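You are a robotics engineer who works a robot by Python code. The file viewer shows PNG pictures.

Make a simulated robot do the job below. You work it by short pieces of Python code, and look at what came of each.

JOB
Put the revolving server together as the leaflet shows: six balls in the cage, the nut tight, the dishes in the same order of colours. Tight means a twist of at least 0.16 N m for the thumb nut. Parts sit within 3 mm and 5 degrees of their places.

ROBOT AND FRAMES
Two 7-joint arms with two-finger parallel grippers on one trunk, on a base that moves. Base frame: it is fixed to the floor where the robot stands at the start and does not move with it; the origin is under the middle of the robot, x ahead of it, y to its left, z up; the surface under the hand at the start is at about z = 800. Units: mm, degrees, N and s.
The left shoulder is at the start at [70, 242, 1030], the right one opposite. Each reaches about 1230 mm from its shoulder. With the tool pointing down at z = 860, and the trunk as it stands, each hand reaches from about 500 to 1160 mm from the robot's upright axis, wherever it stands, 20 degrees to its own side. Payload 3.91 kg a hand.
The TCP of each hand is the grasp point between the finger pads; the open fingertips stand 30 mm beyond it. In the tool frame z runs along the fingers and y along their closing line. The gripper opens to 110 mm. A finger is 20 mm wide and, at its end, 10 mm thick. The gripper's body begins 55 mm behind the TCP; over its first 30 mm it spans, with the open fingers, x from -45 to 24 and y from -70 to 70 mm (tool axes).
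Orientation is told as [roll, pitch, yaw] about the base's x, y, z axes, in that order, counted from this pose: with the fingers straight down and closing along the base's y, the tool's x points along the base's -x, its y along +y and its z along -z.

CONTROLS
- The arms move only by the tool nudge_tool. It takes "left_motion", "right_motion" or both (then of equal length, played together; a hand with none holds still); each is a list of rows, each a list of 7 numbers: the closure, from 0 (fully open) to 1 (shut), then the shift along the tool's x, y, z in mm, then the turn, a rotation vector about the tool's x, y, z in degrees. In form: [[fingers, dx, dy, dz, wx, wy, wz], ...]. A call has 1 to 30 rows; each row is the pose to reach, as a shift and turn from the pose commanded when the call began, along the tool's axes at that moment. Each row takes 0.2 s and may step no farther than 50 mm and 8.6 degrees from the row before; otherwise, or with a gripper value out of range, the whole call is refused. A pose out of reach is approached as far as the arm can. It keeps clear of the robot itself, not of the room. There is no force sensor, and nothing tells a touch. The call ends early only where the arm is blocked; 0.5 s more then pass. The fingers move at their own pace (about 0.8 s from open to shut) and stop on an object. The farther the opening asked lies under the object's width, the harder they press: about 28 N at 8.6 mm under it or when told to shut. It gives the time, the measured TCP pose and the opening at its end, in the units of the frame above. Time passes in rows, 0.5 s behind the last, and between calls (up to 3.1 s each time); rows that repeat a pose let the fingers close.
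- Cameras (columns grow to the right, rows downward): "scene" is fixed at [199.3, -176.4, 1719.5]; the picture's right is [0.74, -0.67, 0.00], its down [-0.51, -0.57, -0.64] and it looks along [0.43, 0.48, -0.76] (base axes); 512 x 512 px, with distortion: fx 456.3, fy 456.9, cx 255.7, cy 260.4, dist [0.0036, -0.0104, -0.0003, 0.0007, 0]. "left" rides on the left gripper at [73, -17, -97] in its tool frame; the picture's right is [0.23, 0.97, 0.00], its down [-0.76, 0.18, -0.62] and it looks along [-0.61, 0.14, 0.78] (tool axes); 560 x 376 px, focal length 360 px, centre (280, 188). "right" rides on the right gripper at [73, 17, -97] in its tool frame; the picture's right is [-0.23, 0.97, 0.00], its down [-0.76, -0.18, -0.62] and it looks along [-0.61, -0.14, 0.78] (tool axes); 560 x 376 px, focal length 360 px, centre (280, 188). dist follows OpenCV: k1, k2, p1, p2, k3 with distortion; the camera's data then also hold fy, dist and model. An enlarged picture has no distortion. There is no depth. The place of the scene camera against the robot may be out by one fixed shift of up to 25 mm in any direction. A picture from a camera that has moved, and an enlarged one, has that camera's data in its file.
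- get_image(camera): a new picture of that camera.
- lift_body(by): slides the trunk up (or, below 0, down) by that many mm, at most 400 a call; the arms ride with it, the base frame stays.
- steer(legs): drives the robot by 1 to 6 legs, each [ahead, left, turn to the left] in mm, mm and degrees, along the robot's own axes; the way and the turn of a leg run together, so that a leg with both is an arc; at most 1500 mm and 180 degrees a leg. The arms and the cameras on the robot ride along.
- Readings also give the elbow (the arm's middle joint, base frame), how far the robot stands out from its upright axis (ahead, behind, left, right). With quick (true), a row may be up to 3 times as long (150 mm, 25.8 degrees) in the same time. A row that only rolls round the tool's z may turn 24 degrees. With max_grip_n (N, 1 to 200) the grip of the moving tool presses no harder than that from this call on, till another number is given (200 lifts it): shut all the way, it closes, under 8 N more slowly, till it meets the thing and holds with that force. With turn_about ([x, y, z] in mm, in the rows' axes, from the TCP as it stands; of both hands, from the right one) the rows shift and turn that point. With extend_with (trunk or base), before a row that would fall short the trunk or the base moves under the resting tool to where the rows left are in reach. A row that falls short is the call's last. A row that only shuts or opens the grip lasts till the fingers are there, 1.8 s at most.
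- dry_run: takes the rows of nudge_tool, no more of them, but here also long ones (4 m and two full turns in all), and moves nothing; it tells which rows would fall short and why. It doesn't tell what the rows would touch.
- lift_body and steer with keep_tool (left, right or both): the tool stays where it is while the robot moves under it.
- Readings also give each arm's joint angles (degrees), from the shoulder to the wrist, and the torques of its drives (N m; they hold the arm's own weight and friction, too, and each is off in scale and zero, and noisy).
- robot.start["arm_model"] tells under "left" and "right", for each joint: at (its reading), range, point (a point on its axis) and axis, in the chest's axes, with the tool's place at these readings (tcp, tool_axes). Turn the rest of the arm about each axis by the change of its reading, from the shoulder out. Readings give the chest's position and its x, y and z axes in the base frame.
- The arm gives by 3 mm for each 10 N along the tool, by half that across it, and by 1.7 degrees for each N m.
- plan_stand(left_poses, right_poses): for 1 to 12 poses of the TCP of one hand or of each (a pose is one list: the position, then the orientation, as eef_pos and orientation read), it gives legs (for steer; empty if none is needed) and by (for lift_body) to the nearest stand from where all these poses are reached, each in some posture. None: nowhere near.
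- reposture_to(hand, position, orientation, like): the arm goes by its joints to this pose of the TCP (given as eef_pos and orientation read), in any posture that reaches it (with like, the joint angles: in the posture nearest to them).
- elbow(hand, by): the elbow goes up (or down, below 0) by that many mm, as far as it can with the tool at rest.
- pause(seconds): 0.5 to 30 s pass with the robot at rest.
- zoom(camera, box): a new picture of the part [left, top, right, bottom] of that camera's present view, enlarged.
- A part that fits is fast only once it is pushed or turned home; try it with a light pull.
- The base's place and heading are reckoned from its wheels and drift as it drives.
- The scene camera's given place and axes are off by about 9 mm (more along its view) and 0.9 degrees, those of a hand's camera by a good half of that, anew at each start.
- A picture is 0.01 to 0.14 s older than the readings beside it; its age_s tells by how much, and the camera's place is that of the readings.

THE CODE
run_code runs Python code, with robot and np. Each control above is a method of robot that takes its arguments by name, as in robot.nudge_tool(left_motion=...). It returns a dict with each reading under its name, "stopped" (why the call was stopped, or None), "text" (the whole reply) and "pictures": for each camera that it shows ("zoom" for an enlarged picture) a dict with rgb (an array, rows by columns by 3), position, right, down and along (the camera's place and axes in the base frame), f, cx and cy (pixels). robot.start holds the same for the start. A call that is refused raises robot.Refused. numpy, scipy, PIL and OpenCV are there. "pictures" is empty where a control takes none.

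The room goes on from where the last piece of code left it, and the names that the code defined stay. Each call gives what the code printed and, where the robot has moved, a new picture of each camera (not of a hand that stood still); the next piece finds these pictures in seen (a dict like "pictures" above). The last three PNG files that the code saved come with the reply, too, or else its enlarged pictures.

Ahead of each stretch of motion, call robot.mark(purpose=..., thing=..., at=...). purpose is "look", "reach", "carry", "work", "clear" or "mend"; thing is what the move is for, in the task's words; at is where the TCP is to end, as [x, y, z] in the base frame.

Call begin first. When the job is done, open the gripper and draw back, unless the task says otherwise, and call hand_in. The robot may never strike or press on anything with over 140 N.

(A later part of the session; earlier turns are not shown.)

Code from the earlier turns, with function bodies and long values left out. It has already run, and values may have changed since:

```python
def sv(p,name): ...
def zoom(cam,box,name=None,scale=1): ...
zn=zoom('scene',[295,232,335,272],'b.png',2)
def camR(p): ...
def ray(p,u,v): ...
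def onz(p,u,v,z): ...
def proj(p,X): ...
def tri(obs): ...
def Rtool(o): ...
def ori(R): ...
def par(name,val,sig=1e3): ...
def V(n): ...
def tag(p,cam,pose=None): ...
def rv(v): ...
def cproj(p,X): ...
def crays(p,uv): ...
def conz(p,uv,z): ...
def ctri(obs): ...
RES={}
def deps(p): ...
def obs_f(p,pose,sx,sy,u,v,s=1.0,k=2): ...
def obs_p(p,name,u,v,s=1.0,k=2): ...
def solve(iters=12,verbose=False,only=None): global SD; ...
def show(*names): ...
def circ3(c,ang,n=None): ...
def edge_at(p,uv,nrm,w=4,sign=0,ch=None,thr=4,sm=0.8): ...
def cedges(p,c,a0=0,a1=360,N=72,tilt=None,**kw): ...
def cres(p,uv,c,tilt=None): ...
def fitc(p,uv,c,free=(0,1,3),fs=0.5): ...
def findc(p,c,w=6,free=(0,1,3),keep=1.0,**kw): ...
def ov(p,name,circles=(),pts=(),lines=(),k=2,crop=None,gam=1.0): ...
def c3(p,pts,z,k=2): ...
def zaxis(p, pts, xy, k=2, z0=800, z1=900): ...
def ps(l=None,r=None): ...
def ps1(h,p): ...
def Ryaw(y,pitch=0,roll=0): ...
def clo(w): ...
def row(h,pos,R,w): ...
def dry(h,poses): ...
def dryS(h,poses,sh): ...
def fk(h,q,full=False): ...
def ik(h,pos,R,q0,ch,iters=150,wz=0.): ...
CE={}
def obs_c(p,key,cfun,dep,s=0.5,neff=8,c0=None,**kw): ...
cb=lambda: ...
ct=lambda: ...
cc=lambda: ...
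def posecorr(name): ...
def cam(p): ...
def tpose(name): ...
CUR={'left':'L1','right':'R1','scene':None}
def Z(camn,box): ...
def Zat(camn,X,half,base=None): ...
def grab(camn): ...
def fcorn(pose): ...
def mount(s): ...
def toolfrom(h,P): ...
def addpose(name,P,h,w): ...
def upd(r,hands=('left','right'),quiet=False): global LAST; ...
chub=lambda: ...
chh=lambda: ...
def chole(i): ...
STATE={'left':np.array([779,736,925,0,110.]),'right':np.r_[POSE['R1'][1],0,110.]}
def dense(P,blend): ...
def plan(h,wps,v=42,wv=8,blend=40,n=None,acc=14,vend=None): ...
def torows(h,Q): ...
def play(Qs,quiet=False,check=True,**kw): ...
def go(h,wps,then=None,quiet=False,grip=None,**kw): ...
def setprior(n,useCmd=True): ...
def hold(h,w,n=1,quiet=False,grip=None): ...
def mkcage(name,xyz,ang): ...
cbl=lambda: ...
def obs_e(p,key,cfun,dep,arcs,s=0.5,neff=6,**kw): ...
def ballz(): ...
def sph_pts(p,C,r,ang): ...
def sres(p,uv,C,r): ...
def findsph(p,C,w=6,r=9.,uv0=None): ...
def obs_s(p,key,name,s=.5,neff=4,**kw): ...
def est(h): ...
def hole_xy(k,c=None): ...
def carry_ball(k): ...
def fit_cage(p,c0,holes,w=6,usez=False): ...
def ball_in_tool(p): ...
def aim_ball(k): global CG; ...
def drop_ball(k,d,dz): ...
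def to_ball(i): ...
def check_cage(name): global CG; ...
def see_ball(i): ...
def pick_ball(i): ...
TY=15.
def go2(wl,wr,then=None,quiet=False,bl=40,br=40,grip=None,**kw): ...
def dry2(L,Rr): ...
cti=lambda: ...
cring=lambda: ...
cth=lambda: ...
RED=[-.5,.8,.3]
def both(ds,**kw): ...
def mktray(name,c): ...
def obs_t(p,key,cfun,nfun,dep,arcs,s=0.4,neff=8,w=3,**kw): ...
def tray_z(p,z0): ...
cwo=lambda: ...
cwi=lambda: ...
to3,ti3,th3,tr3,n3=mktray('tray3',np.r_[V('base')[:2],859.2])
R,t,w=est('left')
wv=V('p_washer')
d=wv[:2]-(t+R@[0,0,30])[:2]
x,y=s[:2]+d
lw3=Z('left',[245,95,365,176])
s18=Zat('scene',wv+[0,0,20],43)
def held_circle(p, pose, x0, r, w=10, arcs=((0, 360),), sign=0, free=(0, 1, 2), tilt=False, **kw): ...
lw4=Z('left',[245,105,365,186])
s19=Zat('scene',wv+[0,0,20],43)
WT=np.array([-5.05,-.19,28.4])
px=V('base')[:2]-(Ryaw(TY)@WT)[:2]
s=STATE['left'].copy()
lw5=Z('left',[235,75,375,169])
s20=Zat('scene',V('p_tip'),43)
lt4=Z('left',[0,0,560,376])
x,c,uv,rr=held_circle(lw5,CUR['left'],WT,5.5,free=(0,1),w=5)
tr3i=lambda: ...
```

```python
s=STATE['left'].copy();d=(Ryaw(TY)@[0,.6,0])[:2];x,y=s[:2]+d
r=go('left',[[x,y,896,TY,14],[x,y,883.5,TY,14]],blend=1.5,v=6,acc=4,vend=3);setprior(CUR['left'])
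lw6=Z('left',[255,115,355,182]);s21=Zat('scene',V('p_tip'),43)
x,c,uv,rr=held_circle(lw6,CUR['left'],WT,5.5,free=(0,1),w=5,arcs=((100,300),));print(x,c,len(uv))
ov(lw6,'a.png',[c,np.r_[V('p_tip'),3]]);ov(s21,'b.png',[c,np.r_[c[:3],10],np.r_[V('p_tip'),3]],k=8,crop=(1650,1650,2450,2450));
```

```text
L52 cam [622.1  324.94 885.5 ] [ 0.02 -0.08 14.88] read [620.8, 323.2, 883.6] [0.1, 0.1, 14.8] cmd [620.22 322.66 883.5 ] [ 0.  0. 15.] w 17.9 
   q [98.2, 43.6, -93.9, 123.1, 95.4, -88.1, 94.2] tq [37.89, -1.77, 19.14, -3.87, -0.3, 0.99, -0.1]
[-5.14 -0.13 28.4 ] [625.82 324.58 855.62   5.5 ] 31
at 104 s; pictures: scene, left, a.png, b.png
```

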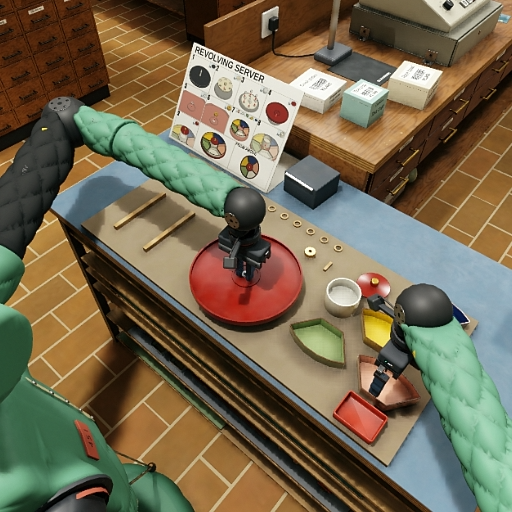

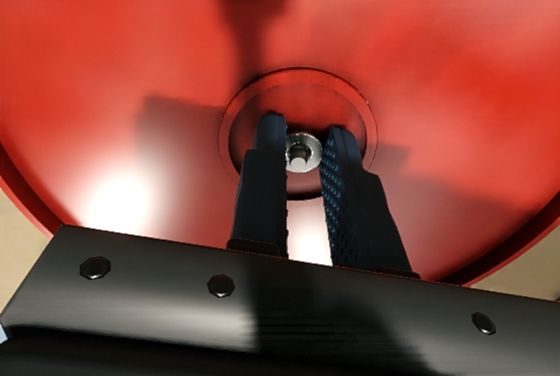

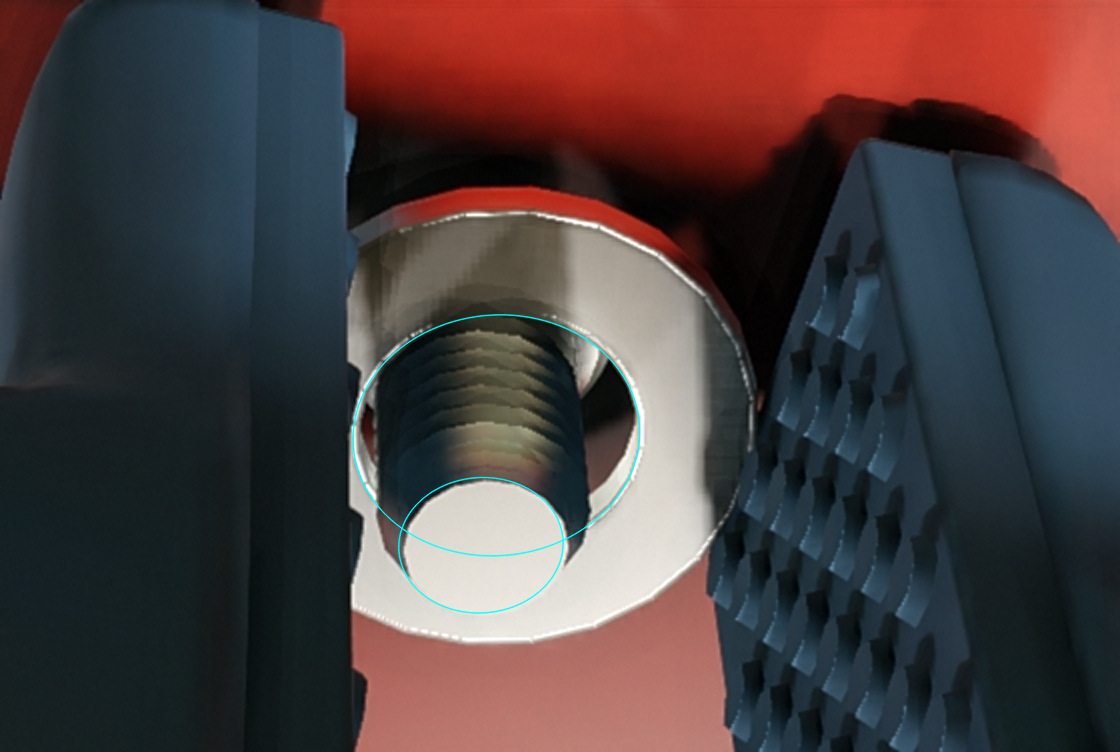

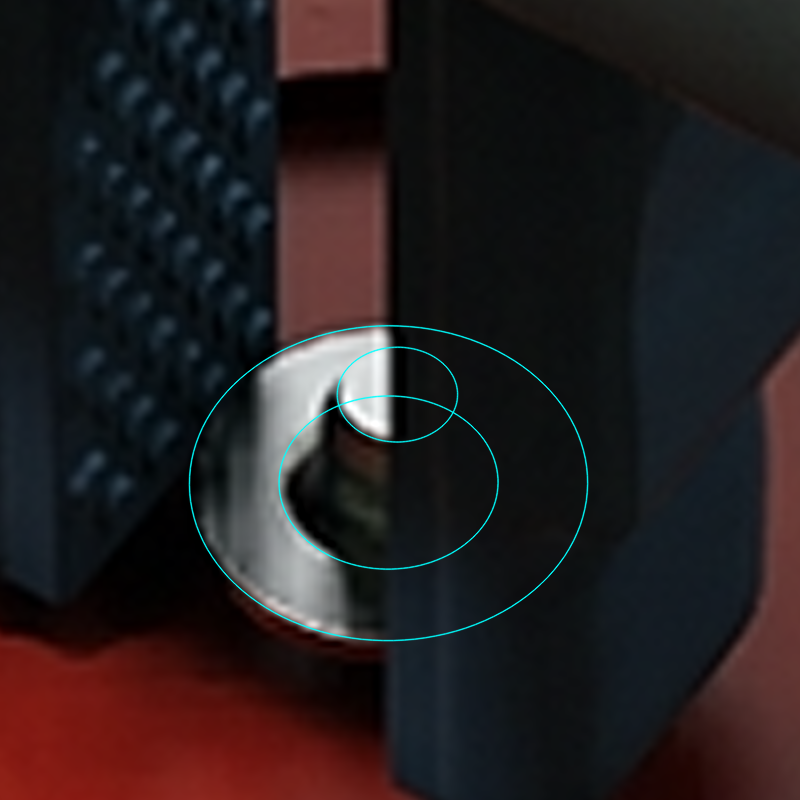

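```python
s=STATE['left'].copy();d=(Ryaw(TY)@[-.1,-.6,0])[:2];x,y=s[:2]+d
Q=np.array([[x,y,882.8,TY,14],[x,y,881.3,TY,14],[x,y,879.9,TY,14],[x,y,879.4,TY,14]])
r=play({'left':Q});setprior(CUR['left'])
lw7=Z('left',[255,115,355,182]);ov(lw7,'a.png')
x,c,uv,rr=held_circle(lw7,CUR['left'],WT,5.5,free=(0,1),w=5,arcs=((100,300),));print(x,c,len(uv))
```

```text
L53 cam [620.15 322.04 881.13] [-0.01  0.06 14.8 ] read [622.4, 322.3, 878.4] [0.1, 0.2, 14.8] cmd [620.47 322.1  879.4 ] [ 0.  0. 15.] w 17.9 
   q [98.6, 43.4, -94.8, 123.0, 95.5, -87.5, 94.2] tq [36.31, -2.51, 19.11, -3.65, -0.62, 1.1, -0.05]
[-5.28 -0.03 28.4 ] [625.91 323.46 851.17   5.5 ] 40
at 105 s; pictures: scene, left, a.png
```

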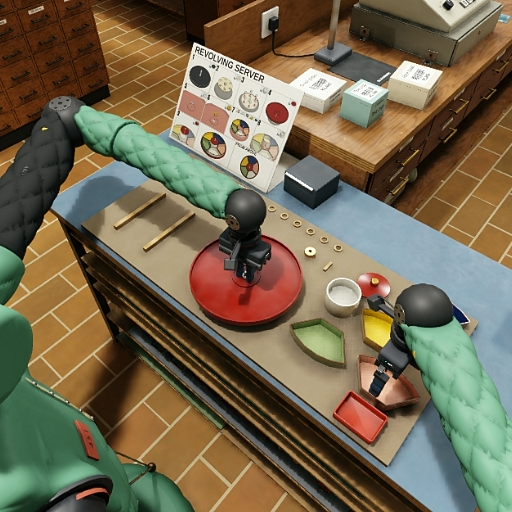

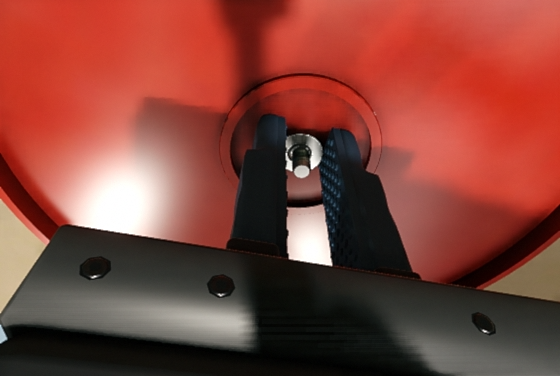

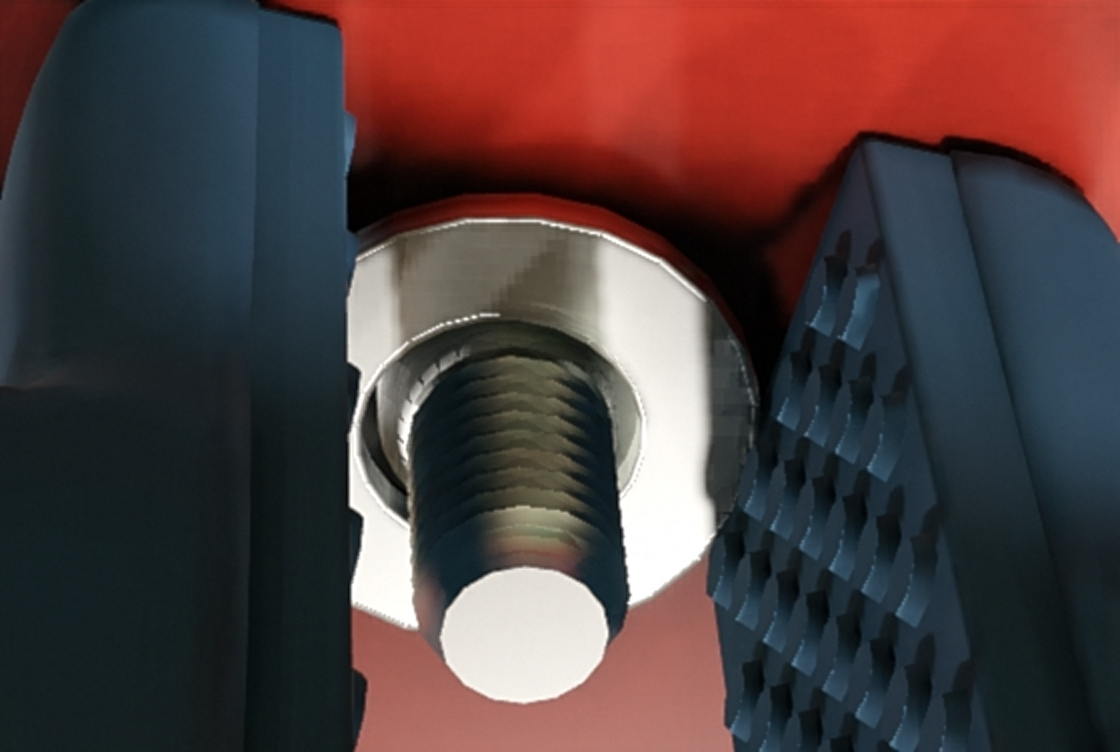

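```python
nv=np.array([(330,383),(405,380),(476,403),(524,452),(537,511),(512,564),(450,595),(373,598),(301,572),(256,525),(243,467),(273,413)])/2
def nutfit(p,uv,z):
    P=conz(p,uv,z)[:,:2];c=P.mean(0);d=P-c;a=np.degrees(np.angle(np.exp(12j*np.arctan2(d[:,1],d[:,0])).mean()))/12
    return c,np.linalg.norm(d,axis=1).mean(),a
for z in(822,824,826): print(z,nutfit(zn,nv,z))
c,rn,an=nutfit(zn,nv,824)
P=conz(zn,nv[7],824)[0]
for dz in(8,10,12): print(dz,cproj(zn,P-[0,0,dz])*2)
NY=(an+15)%30+30;print('yaw',NY)
robot.mark(purpose='clear',thing='washer',at=STATE['left'][:3].tolist())
r=hold('left',25,quiet=True);s=STATE['left'].copy()
robot.mark(purpose='reach',thing='thumb nut',at=[c[0],c[1],845])
r=go('left',[[s[0],s[1],918,TY,26],[*c,912,NY,42],[*c,875,NY,42]],blend=[18,35],v=42);setprior(CUR['left'])
ln=Zat('left',np.r_[c,820],45);ov(ln,'a.png',[np.r_[c,824,rn]])
s22=Zat('scene',V('p_tip'),43);ov(s22,'b.png',[np.r_[V('base')[:2],851.1,10]],k=8,crop=(1650,1650,2450,2450));
```

```text
822 (array([817.04, 288.49]), np.float64(14.946004805091482), np.float64(7.0583699947329785))
824 (array([815.63, 287.45]), np.float64(14.912691051643835), np.float64(7.05836999473301))
826 (array([814.22, 286.41]), np.float64(14.879377298196133), np.float64(7.058369994732942))
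8 [[364.78 649.1 ]]
10 [[362.74 661.79]]
12 [[360.71 674.45]]
yaw 52.05836999473301
L55 cam [815.09 287.87 876.24] [ 0.09 -0.09 51.94] read [814.9, 287.2, 875.4] [-0.1, -0.1, 51.8] cmd [815.63 287.45 875.  ] [ 0.    0.   52.06] w 42.2 
   q [97.4, 31.9, -96.0, 95.2, 95.5, -87.1, 114.7] tq [44.83, -0.06, 20.73, -3.04, -0.16, 0.98, -0.05]
at 108 s; pictures: scene, left, a.png, b.png
```

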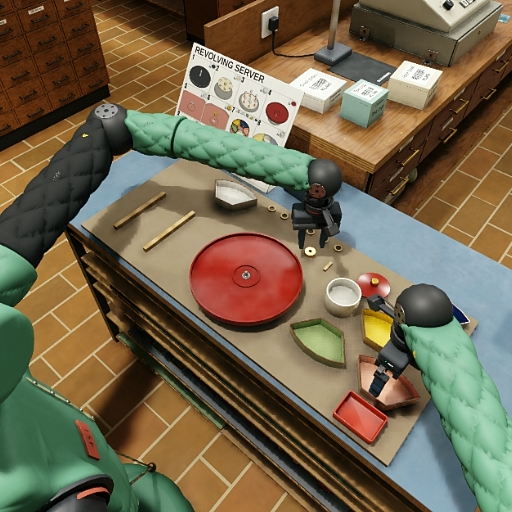

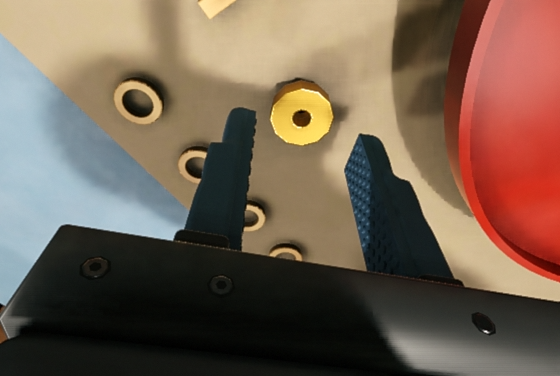

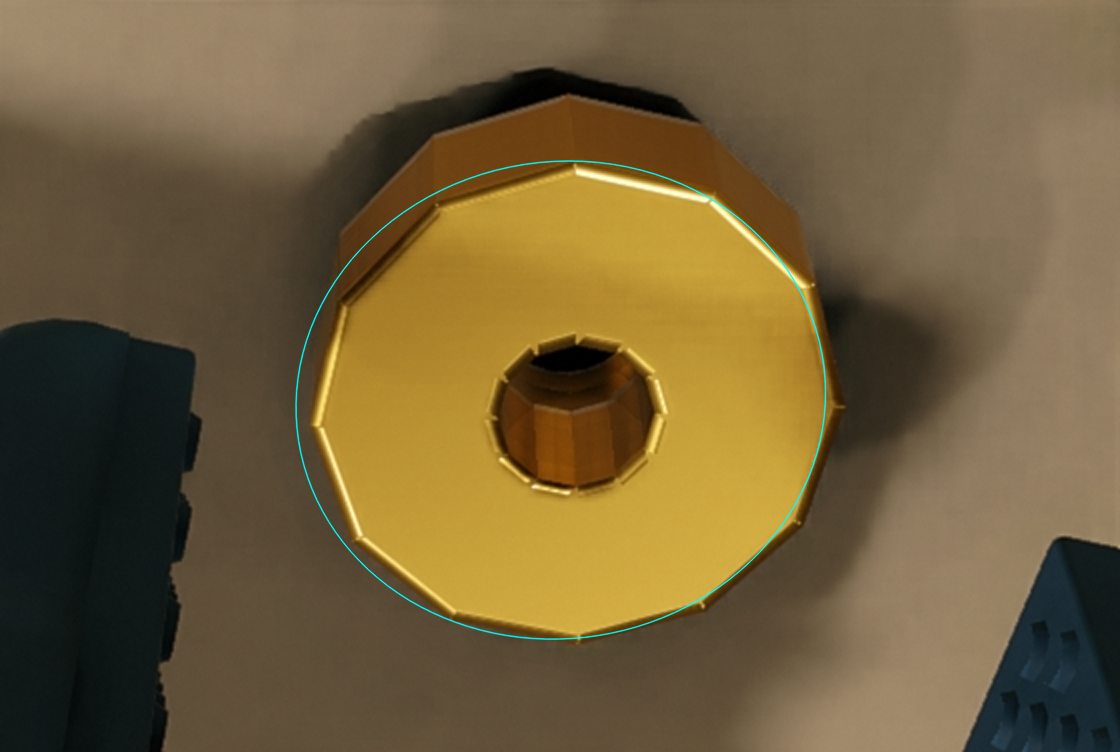

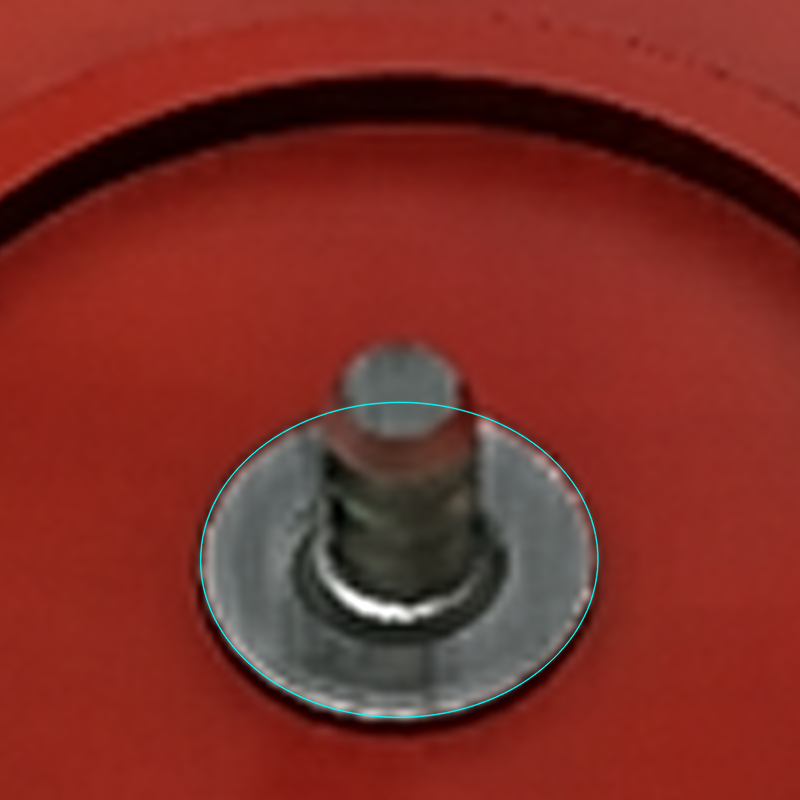

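```python
nl=np.array([(574,164),(712,196),(813,284),(843,406),(802,524),(704,608),(579,641),(454,615),(355,541),(312,427),(341,304),(438,203)])/2
par('nut',[815.6,287.5,825,15,7])
def nverts(v): 
    a=np.radians(v[4]+30*np.arange(12));return np.stack([v[0]+v[3]*np.cos(a),v[1]+v[3]*np.sin(a),np.full(12,v[2])],1)
def obs_n(p,key,uv,name,s):
    q=cproj(p,nverts(V(name)));ids=[int(np.argmin(np.linalg.norm(q-u,axis=1))) for u in uv];assert len(set(ids))==len(ids)
    RES['n_'+key]=(deps(p)+[name],lambda:((cproj(p,nverts(V(name))[ids])-uv)/s).ravel())
obs_n(zn,'s',nv,'nut',2.5);obs_n(ln,'l',nl,'nut',1.5)
lt5=Z('left',[380,0,560,300]);print(obs_t(lt5,'t3o_l5',to3,n3,['tray3','tray_r'],[(-10,35)],sign=1,ch=RED,w=4,neff=4))
s23=Zat('scene',V('nut')[:3]+[0,0,20],43)
solve();show('nut',CUR['left'],'base','left')
R,t,w=est('left');nt=V('nut');print(t,ori(R),'nut in tool',R.T@(nt[:3]-t))
lo=nverts(nt)-[0,0,10]
ov(ln,'a.png',[np.r_[nt[:3],4.3],np.r_[nt[:2],nt[2]-10,4.3],np.r_[nt[:2],811.4,4]],pts=[cproj(ln,nverts(nt)),cproj(ln,lo)]);ov(s23,'b.png',pts=[cproj(s23,list(fcorn(CUR['left']).values())),cproj(s23,nverts(nt))]);
```

```text
(array([625.16, 322.85, 859.25, 135.05]), 18, 0.21)
nut [814.92 287.16 825.01  14.86   7.41] +- [0.41 0.38 0.73 0.09 0.2 ]
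L55 [ 0.44 -0.83 -0.57 -0.06 -0.06 -0.13] +- [0.31 0.33 0.42 0.08 0.08 0.07]
base [625.28 323.23 823.69] +- [0.28 0.23 0.49]
left [-8.68 -0.83 -7.05  0.02 -0.33 -0.12] +- [0.17 0.26 0.4  0.06 0.05 0.05]
[815.53 287.04 875.67] [ 0.   -0.08 51.81] nut in tool [ 0.36  0.55 50.66]
at 108 s; pictures: a.png, b.png
```

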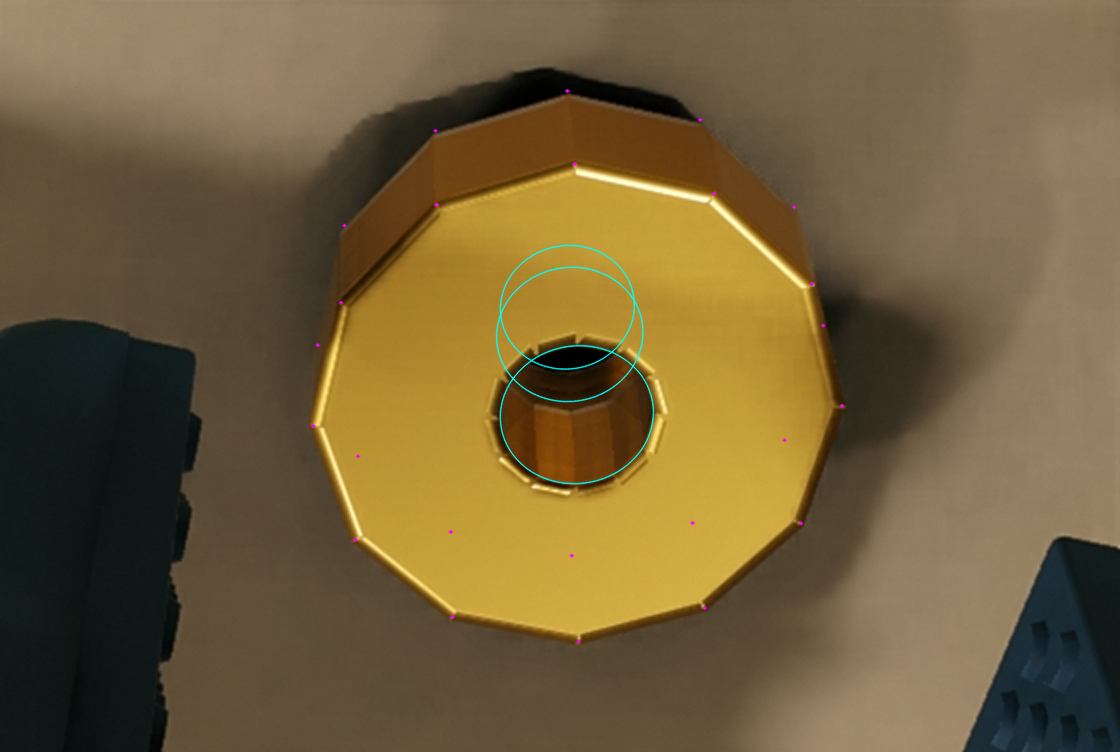

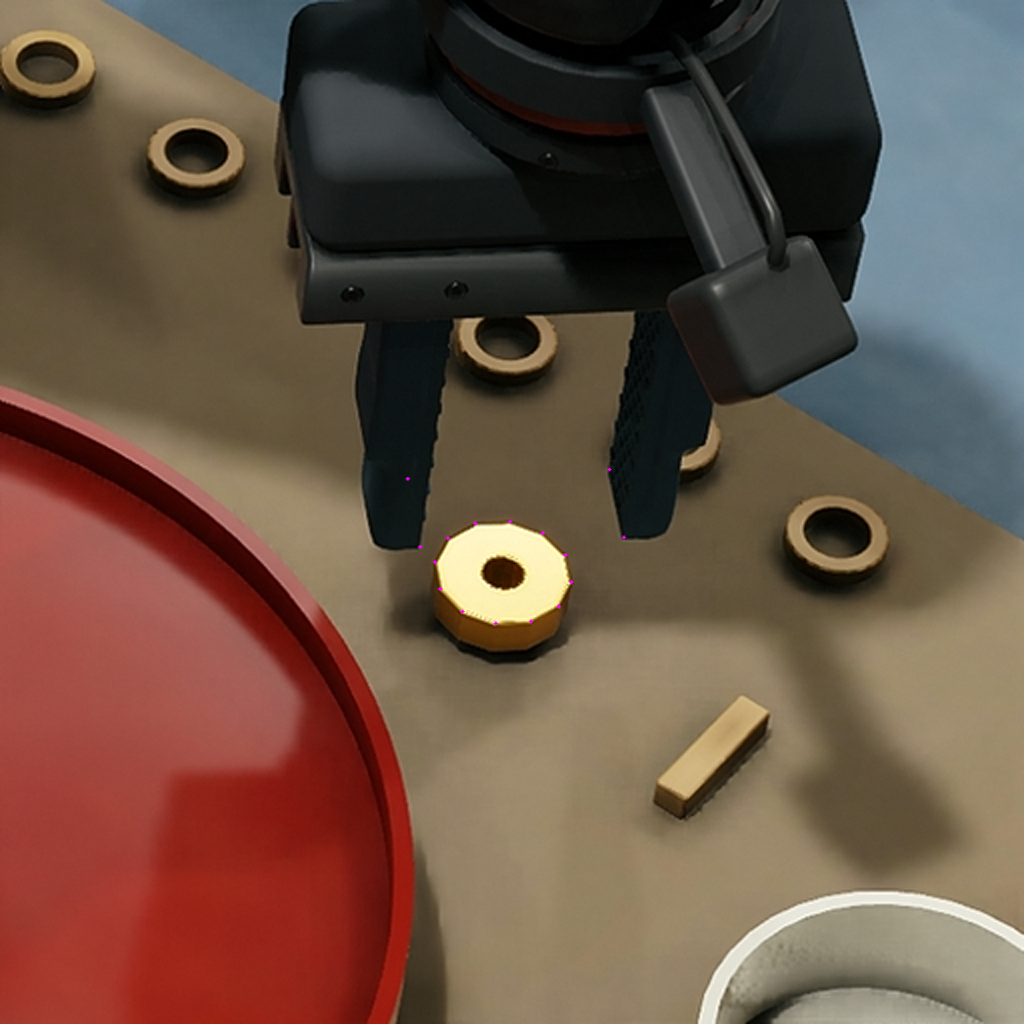

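```python
s=STATE['left'].copy();d=nt[:2]-(t+R@[0,0,30])[:2];x,y=s[:2]+d*.9;NY=52.5
r=go('left',[[x,y,860,NY,40],[x,y,845.2,NY,37]],blend=5,v=15,acc=8,vend=4,then=22);setprior(CUR['left'])
assert 25.5<r['left_grip_width']<30
ln2=Z('left',[235,105,375,199]);R,t,w=est('left')
nin=np.r_[t+R@[0,0,20.5],14.86,7.41];ov(ln2,'a.png',pts=[cproj(ln2,nverts(nin))])
pc=V('base')[:2]
robot.mark(purpose='carry',thing='thumb nut',at=[*pc,896])
r=go('left',[[x,y,918,NY+8,22],[*pc,918,82.5,22],[*pc,904,82.5,22]],blend=[30,11],v=38,acc=12);setprior(CUR['left'])
ln3=Z('left',[200,50,400,184]);R,t,w=est('left');nin=np.r_[t+R@[0,0,20.5],14.86,7.41]
ov(ln3,'b.png',[np.r_[pc,851.1,10],tr3(),tr3i()],pts=[cproj(ln3,nverts(nin))])
s24=Zat('scene',V('p_tip'),43);ov(s24,'c.png',[np.r_[pc,851.1,10]],pts=[cproj(s24,nverts(nin)),cproj(s24,list(fcorn(CUR['left']).values()))]);
```

```text
L56 cam [816.91 288.06 845.35] [-0.07 -0.14 52.65] read [815.8, 286.8, 842.7] [0.0, 0.0, 52.6] cmd [815.05 287.52 845.2 ] [ 0.   0.  52.5] w 29.1 
   q [96.4, 31.8, -97.6, 95.1, 94.5, -85.0, 115.5] tq [45.04, -1.56, 20.65, -3.47, -0.17, 1.08, -0.14]
L57 cam [626.42 325.21 905.79] [ 0.2  -0.41 82.66] read [625.8, 322.0, 903.3] [0.3, -0.4, 82.5] cmd [625.28 323.23 904.  ] [ 0.   0.  82.5] w 29.1 
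   q [102.3, 43.1, -96.5, 122.1, 98.3, -87.1, 161.0] tq [37.81, -2.81, 19.54, -4.01, -0.09, 0.79, -0.1]
at 113 s; pictures: scene, left, a.png, b.png, c.png
```

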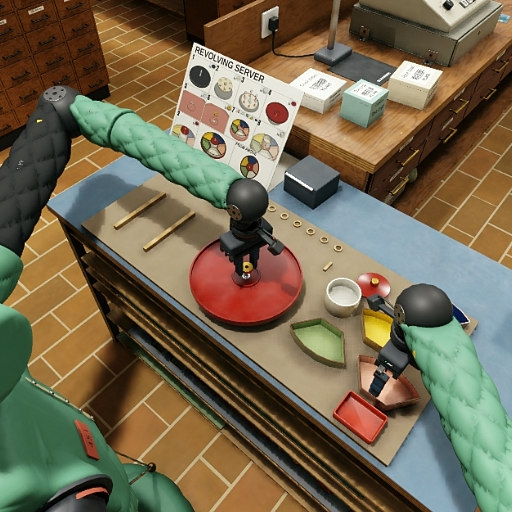

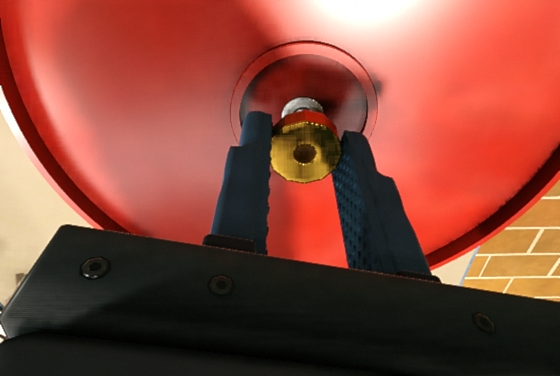

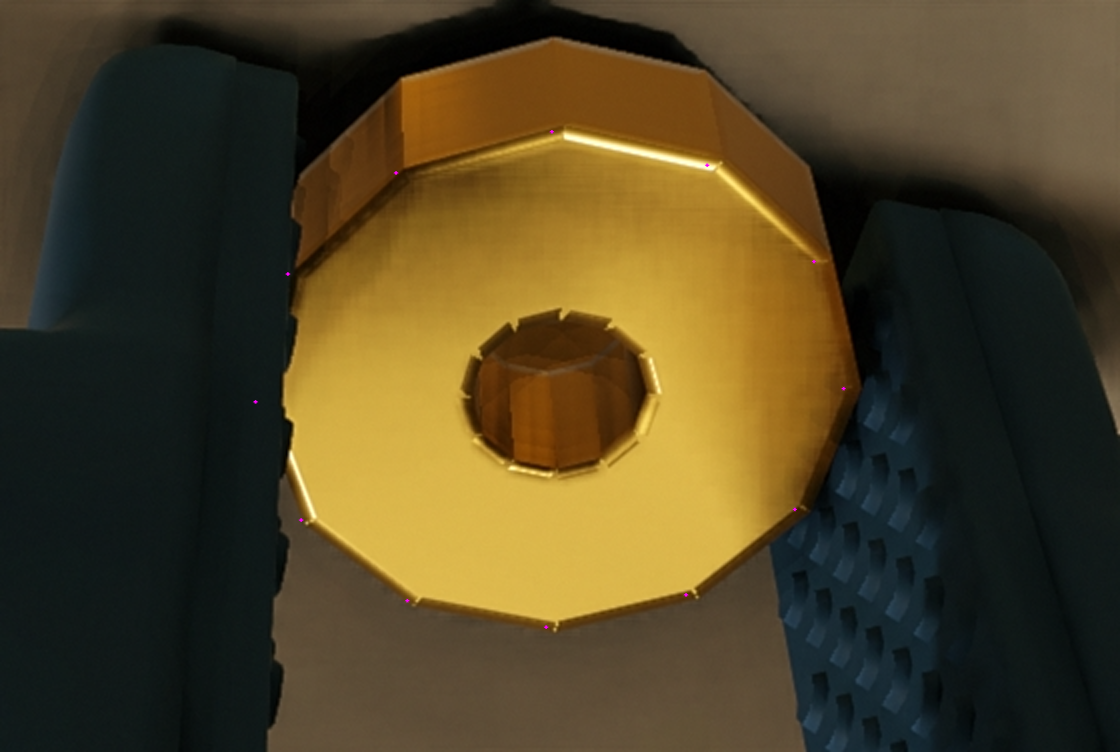

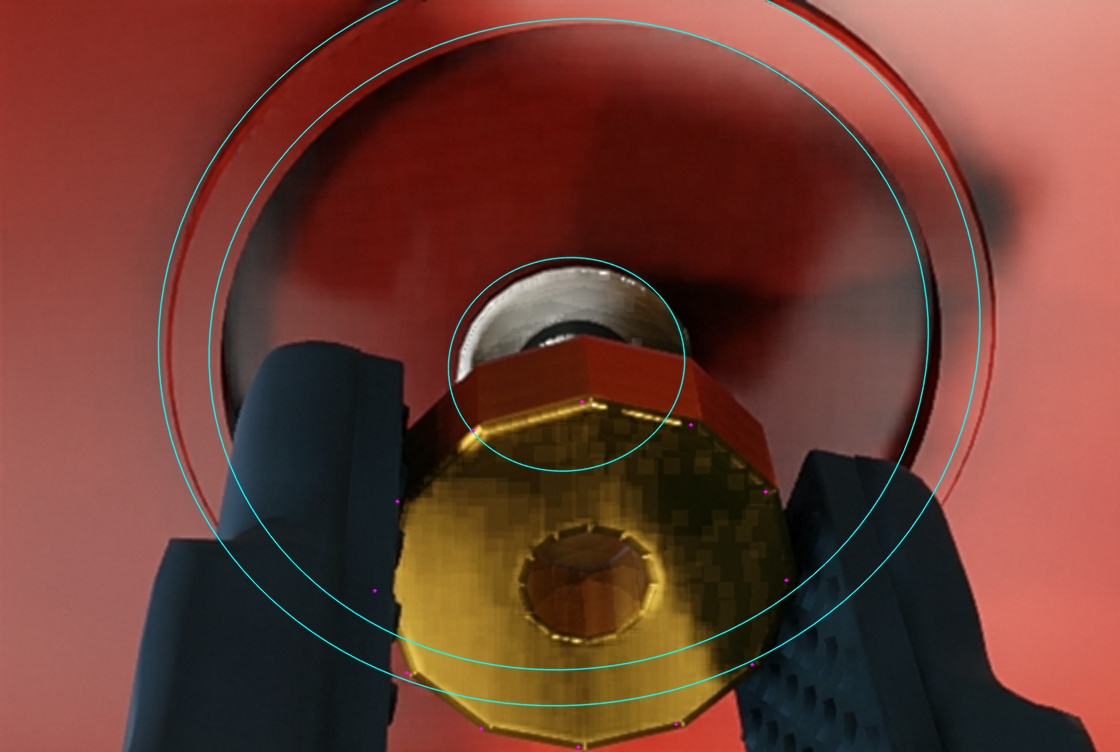

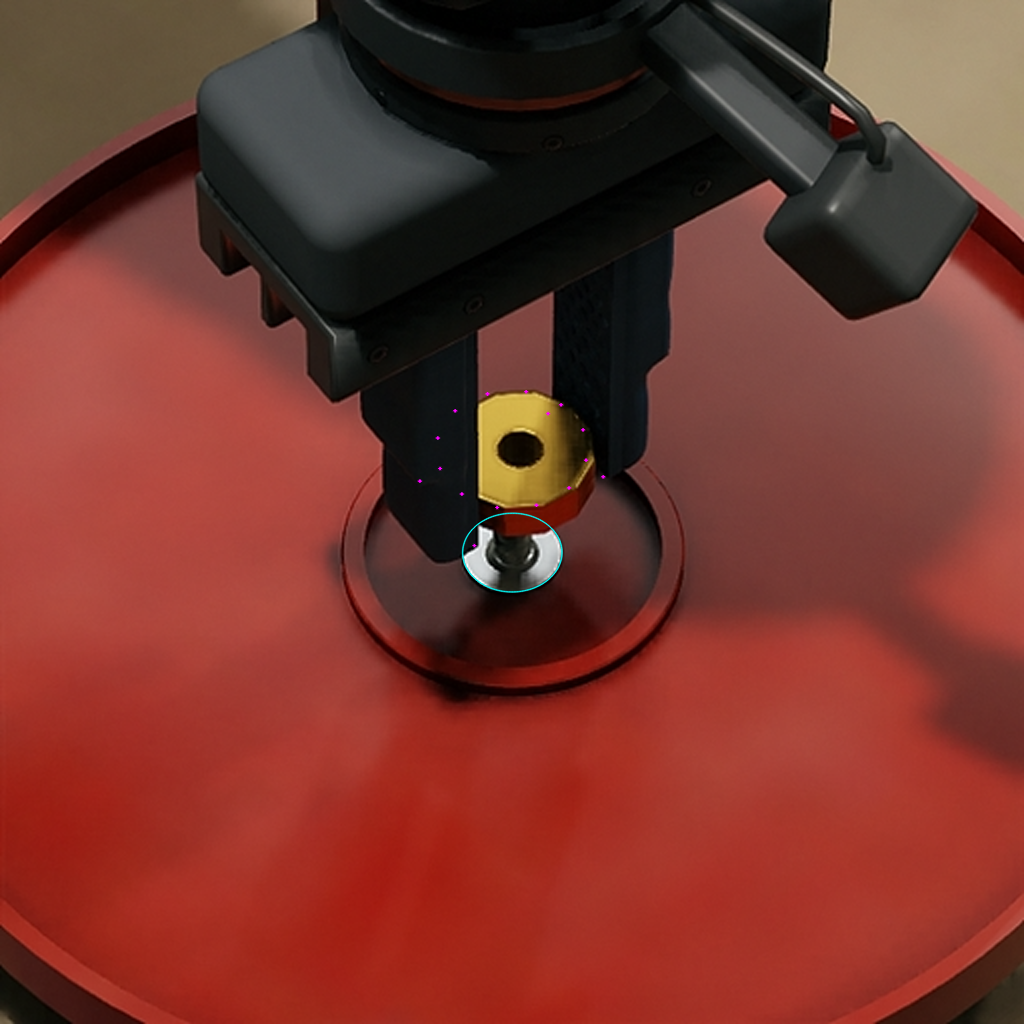

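```python
def rim_obs(h,key,store=True):
    p=Z(h,[0,0,560,376]);ang=np.radians(np.arange(0,360,1.5));c=to3()
    # keep the rim points that are not hidden by the hand
    uv=cproj(p,circ3(c,ang));u,v=uv.T
    if h=='left': vis=(u>4)&(u<556)&(v>4)&(v<214+(u-60)*.143)&~((u>185)&(u<460)&(v>100))
    else: vis=(u>4)&(u<556)&(v>4)&(v<298-u*.155)&~((u>100)&(u<375)&(v>85))
    a=ang[vis]
    for ww in(5,2.5):
        q=cproj(p,circ3(c,a));tt=cproj(p,circ3(c,a+1e-3))-q;tt/=np.linalg.norm(tt,axis=1)[:,None];n=np.stack([tt[:,1],-tt[:,0]],1);n*=np.sign(((q-cproj(p,c[:3]))*n).sum(1))[:,None]
        e,_=edge_at(p,q,n,w=ww,sign=1,ch=[-.7,.55,.45],thr=4);c,r=fitc(p,e,c,(0,1))
    e=e[np.abs(r)<.8];sg=.4*np.sqrt(max(1,len(e)/6))
    if store: RES['c_'+key]=(deps(p)+['tray3','tray_r'],lambda:cres(p,e,to3(),n3())/sg)
    return p,e,c
p,e,c=rim_obs('left','t3o_l57');print(c,len(e))
par('nut2',nin)
obs_n(ln3,'l3',np.array([(591,397),(699,423),(775,490),(760,662),(684,724),(585,749),(487,730),(413,674),(478,429)])/2,'nut2',1.5)
RES['nut2_r']=(['nut2','nut'],lambda:np.array([(V('nut2')[3]-V('nut')[3])/.03]))
chn=lambda:np.r_[V('nut2')[:3],4.55]
print(obs_c(s24,'nuthole_s',chn,['nut2'],w=5,sign=1,neff=4))
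par('wash2',np.r_[pc,851.1],[.4,.4,.2]);cw2=lambda:np.r_[V('wash2'),9.9]
print(obs_c(s22,'wash2_s',cw2,['wash2'],w=3,sign=1,ch=[.2,-.7,-.7],neff=4,a0=100,a1=355,free=(0,1)))
print(obs_e(ln3,'wash2_l',cw2,['wash2'],[(190,330)],w=6,sign=1,ch=[.2,-.7,-.7],neff=3))
solve();show('nut2','wash2','base','p_tip',CUR['left'])
R,t,w=est('left');NT=R.T@(V('nut2')[:3]-t);print(t,ori(R),'nut in tool',NT)
ov(p,'a.png',[to3(),tr3(),tr3i()],[e]);ov(ln3,'b.png',[cw2(),tr3(),tr3i()],[CE['wash2_l'][1],cproj(ln3,nverts(V('nut2')))]);ov(s24,'c.png',[cw2(),chn()],[cproj(s24,nverts(V('nut2')))],k=6,crop=(1100,1000,2000,1900));
```

```text
[624.22 325.52 859.18 135.03] 32
(array([626.8 , 322.36, 883.77,   4.53]), 72, 0.16)
(array([625.12, 323.16, 851.1 ,   9.9 ]), 72, 0.19)
(array([624.52, 323.88, 851.1 ,   9.9 ]), 42, 0.36)
nut2 [626.   321.71 885.32  14.81   7.52] +- [0.23 0.3  0.39 0.07 0.31]
wash2 [625.16 323.26 851.09] +- [0.22 0.23 0.19]
base [625.18 323.25 823.91] +- [0.24 0.21 0.39]
p_tip [625.18 323.3  864.76] +- [0.25 0.22 0.45]
L57 [-0.16 -2.22 -1.95  0.02  0.01 -0.08] +- [0.25 0.25 0.28 0.08 0.07 0.08]
[626.26 322.99 903.84] [ 0.21 -0.43 82.58] nut in tool [ 1.44  0.02 18.51]
at 113 s; pictures: a.png, b.png, c.png
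```

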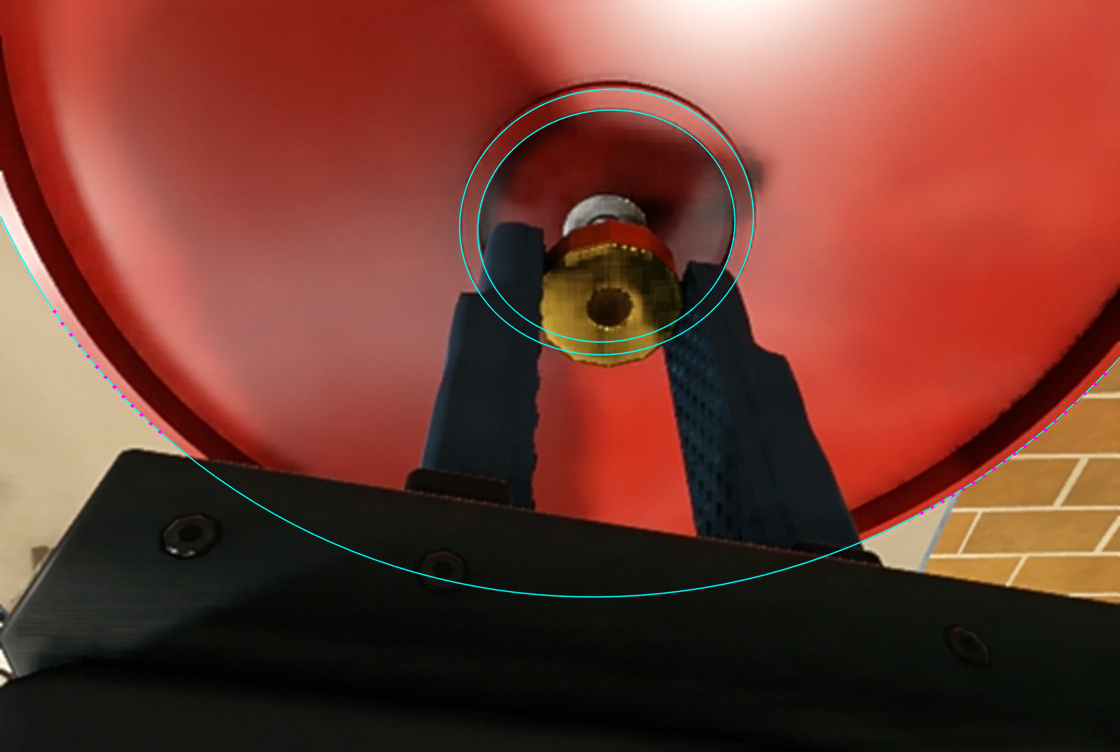

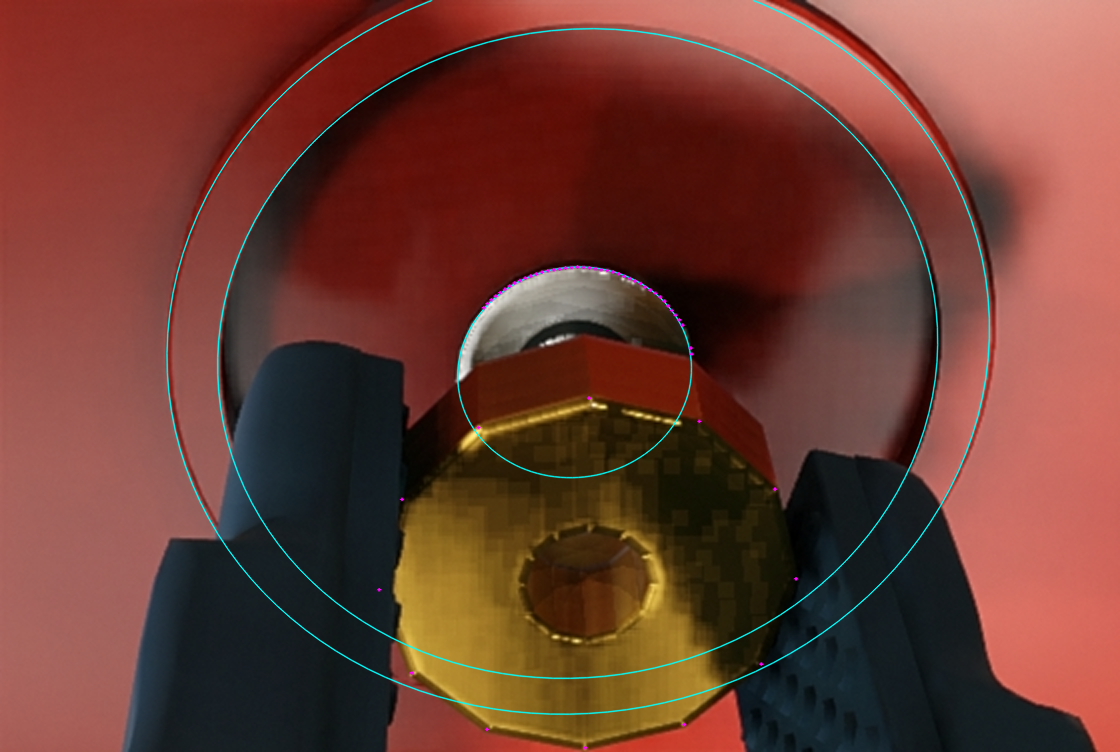

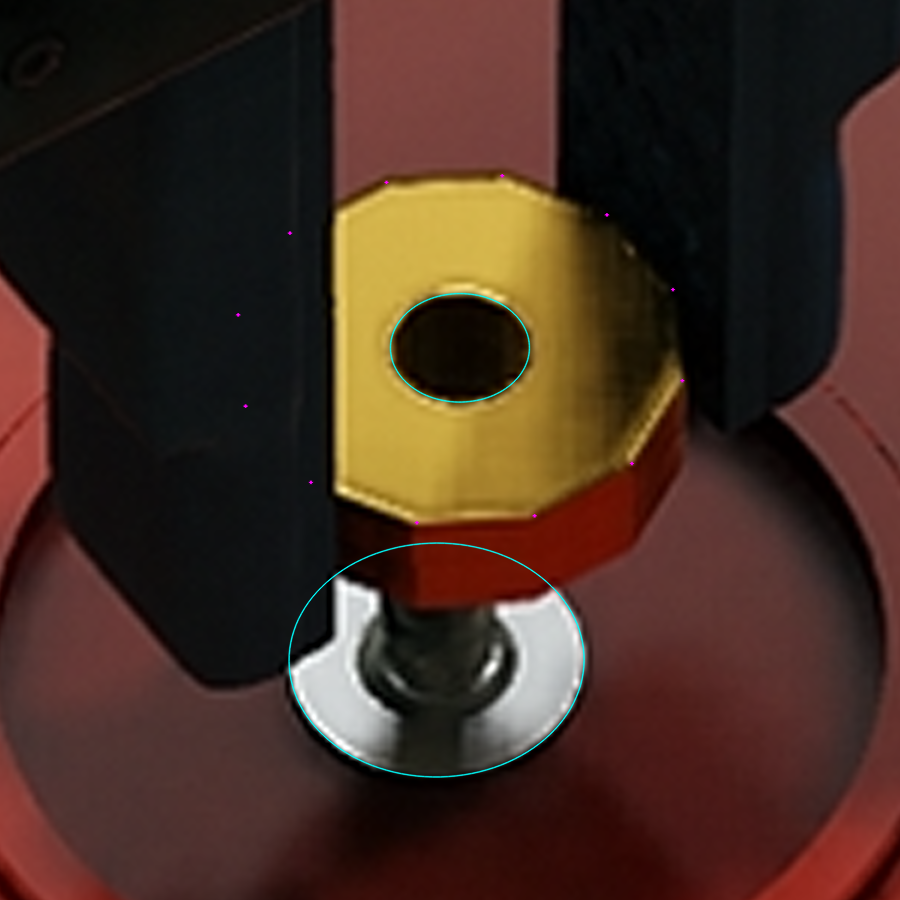

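```python
s=STATE['left'].copy();x,y=s[:2]+[-.75,1.25]
r=play({'left':np.array([[s[0]-.5,s[1]+.85,903,82.5,22],[x,y,901,82.5,22],[x,y,898.5,82.5,22],[x,y,896.3,82.5,22],[x,y,895,82.5,22]])});setprior(CUR['left'])
def nut_scene(z0,name=None,xy=None):
    p=Zat('scene',V('p_tip'),43);c=np.r_[V('base')[:2] if xy is None else xy,z0,4.55]
    c,uv,rms=findc(p,c,w=6,sign=1,free=(0,1),N=48)
    # along the line of sight: height at which it is nearest to the post's axis
    t,_=cam(p)[1],0;d=c[:3]-t;k=((V('base')[:2]-t[:2])@d[:2])/(d[:2]@d[:2]);X=t+k*d
    if name: ov(p,name,[c],k=6,crop=(1100,1000,2000,1900))
    return c,X,len(uv)
print(nut_scene(876.3,'a.png'))
p,e,c=rim_obs('left','t3o_l58');solve(4);R,t,w=est('left');print(t,ori(R),'nut by hand',t+R@[1.35,0.03,18.55])
ln4=Z('left',[200,50,400,184]);ov(ln4,'b.png',[cw2(),tr3(),tr3i()],[cproj(ln4,nverts(np.r_[t+R@[1.35,.03,18.55],14.83,7.5]))]);
```

```text
L58 cam [624.7 327.4 897.4] [-0.04 -0.33 82.74] read [624.4, 324.9, 897.1] [0.0, -0.3, 82.6] cmd [624.53 324.48 895.  ] [ 0.   0.  82.5] w 29.1 
   q [101.9, 43.4, -96.7, 122.6, 97.4, -86.7, 161.1] tq [35.03, -3.84, 17.02, -2.52, 0.91, 0.91, -0.13]
(array([625.43, 324.74, 876.3 ,   4.55]), array([624.58, 323.77, 877.92]), 48)
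[624.37 325.53 896.74] [-0.   -0.33 82.67] nut by hand [624.19 324.3  878.18]
at 114 s; pictures: scene, left, a.png, b.png
```

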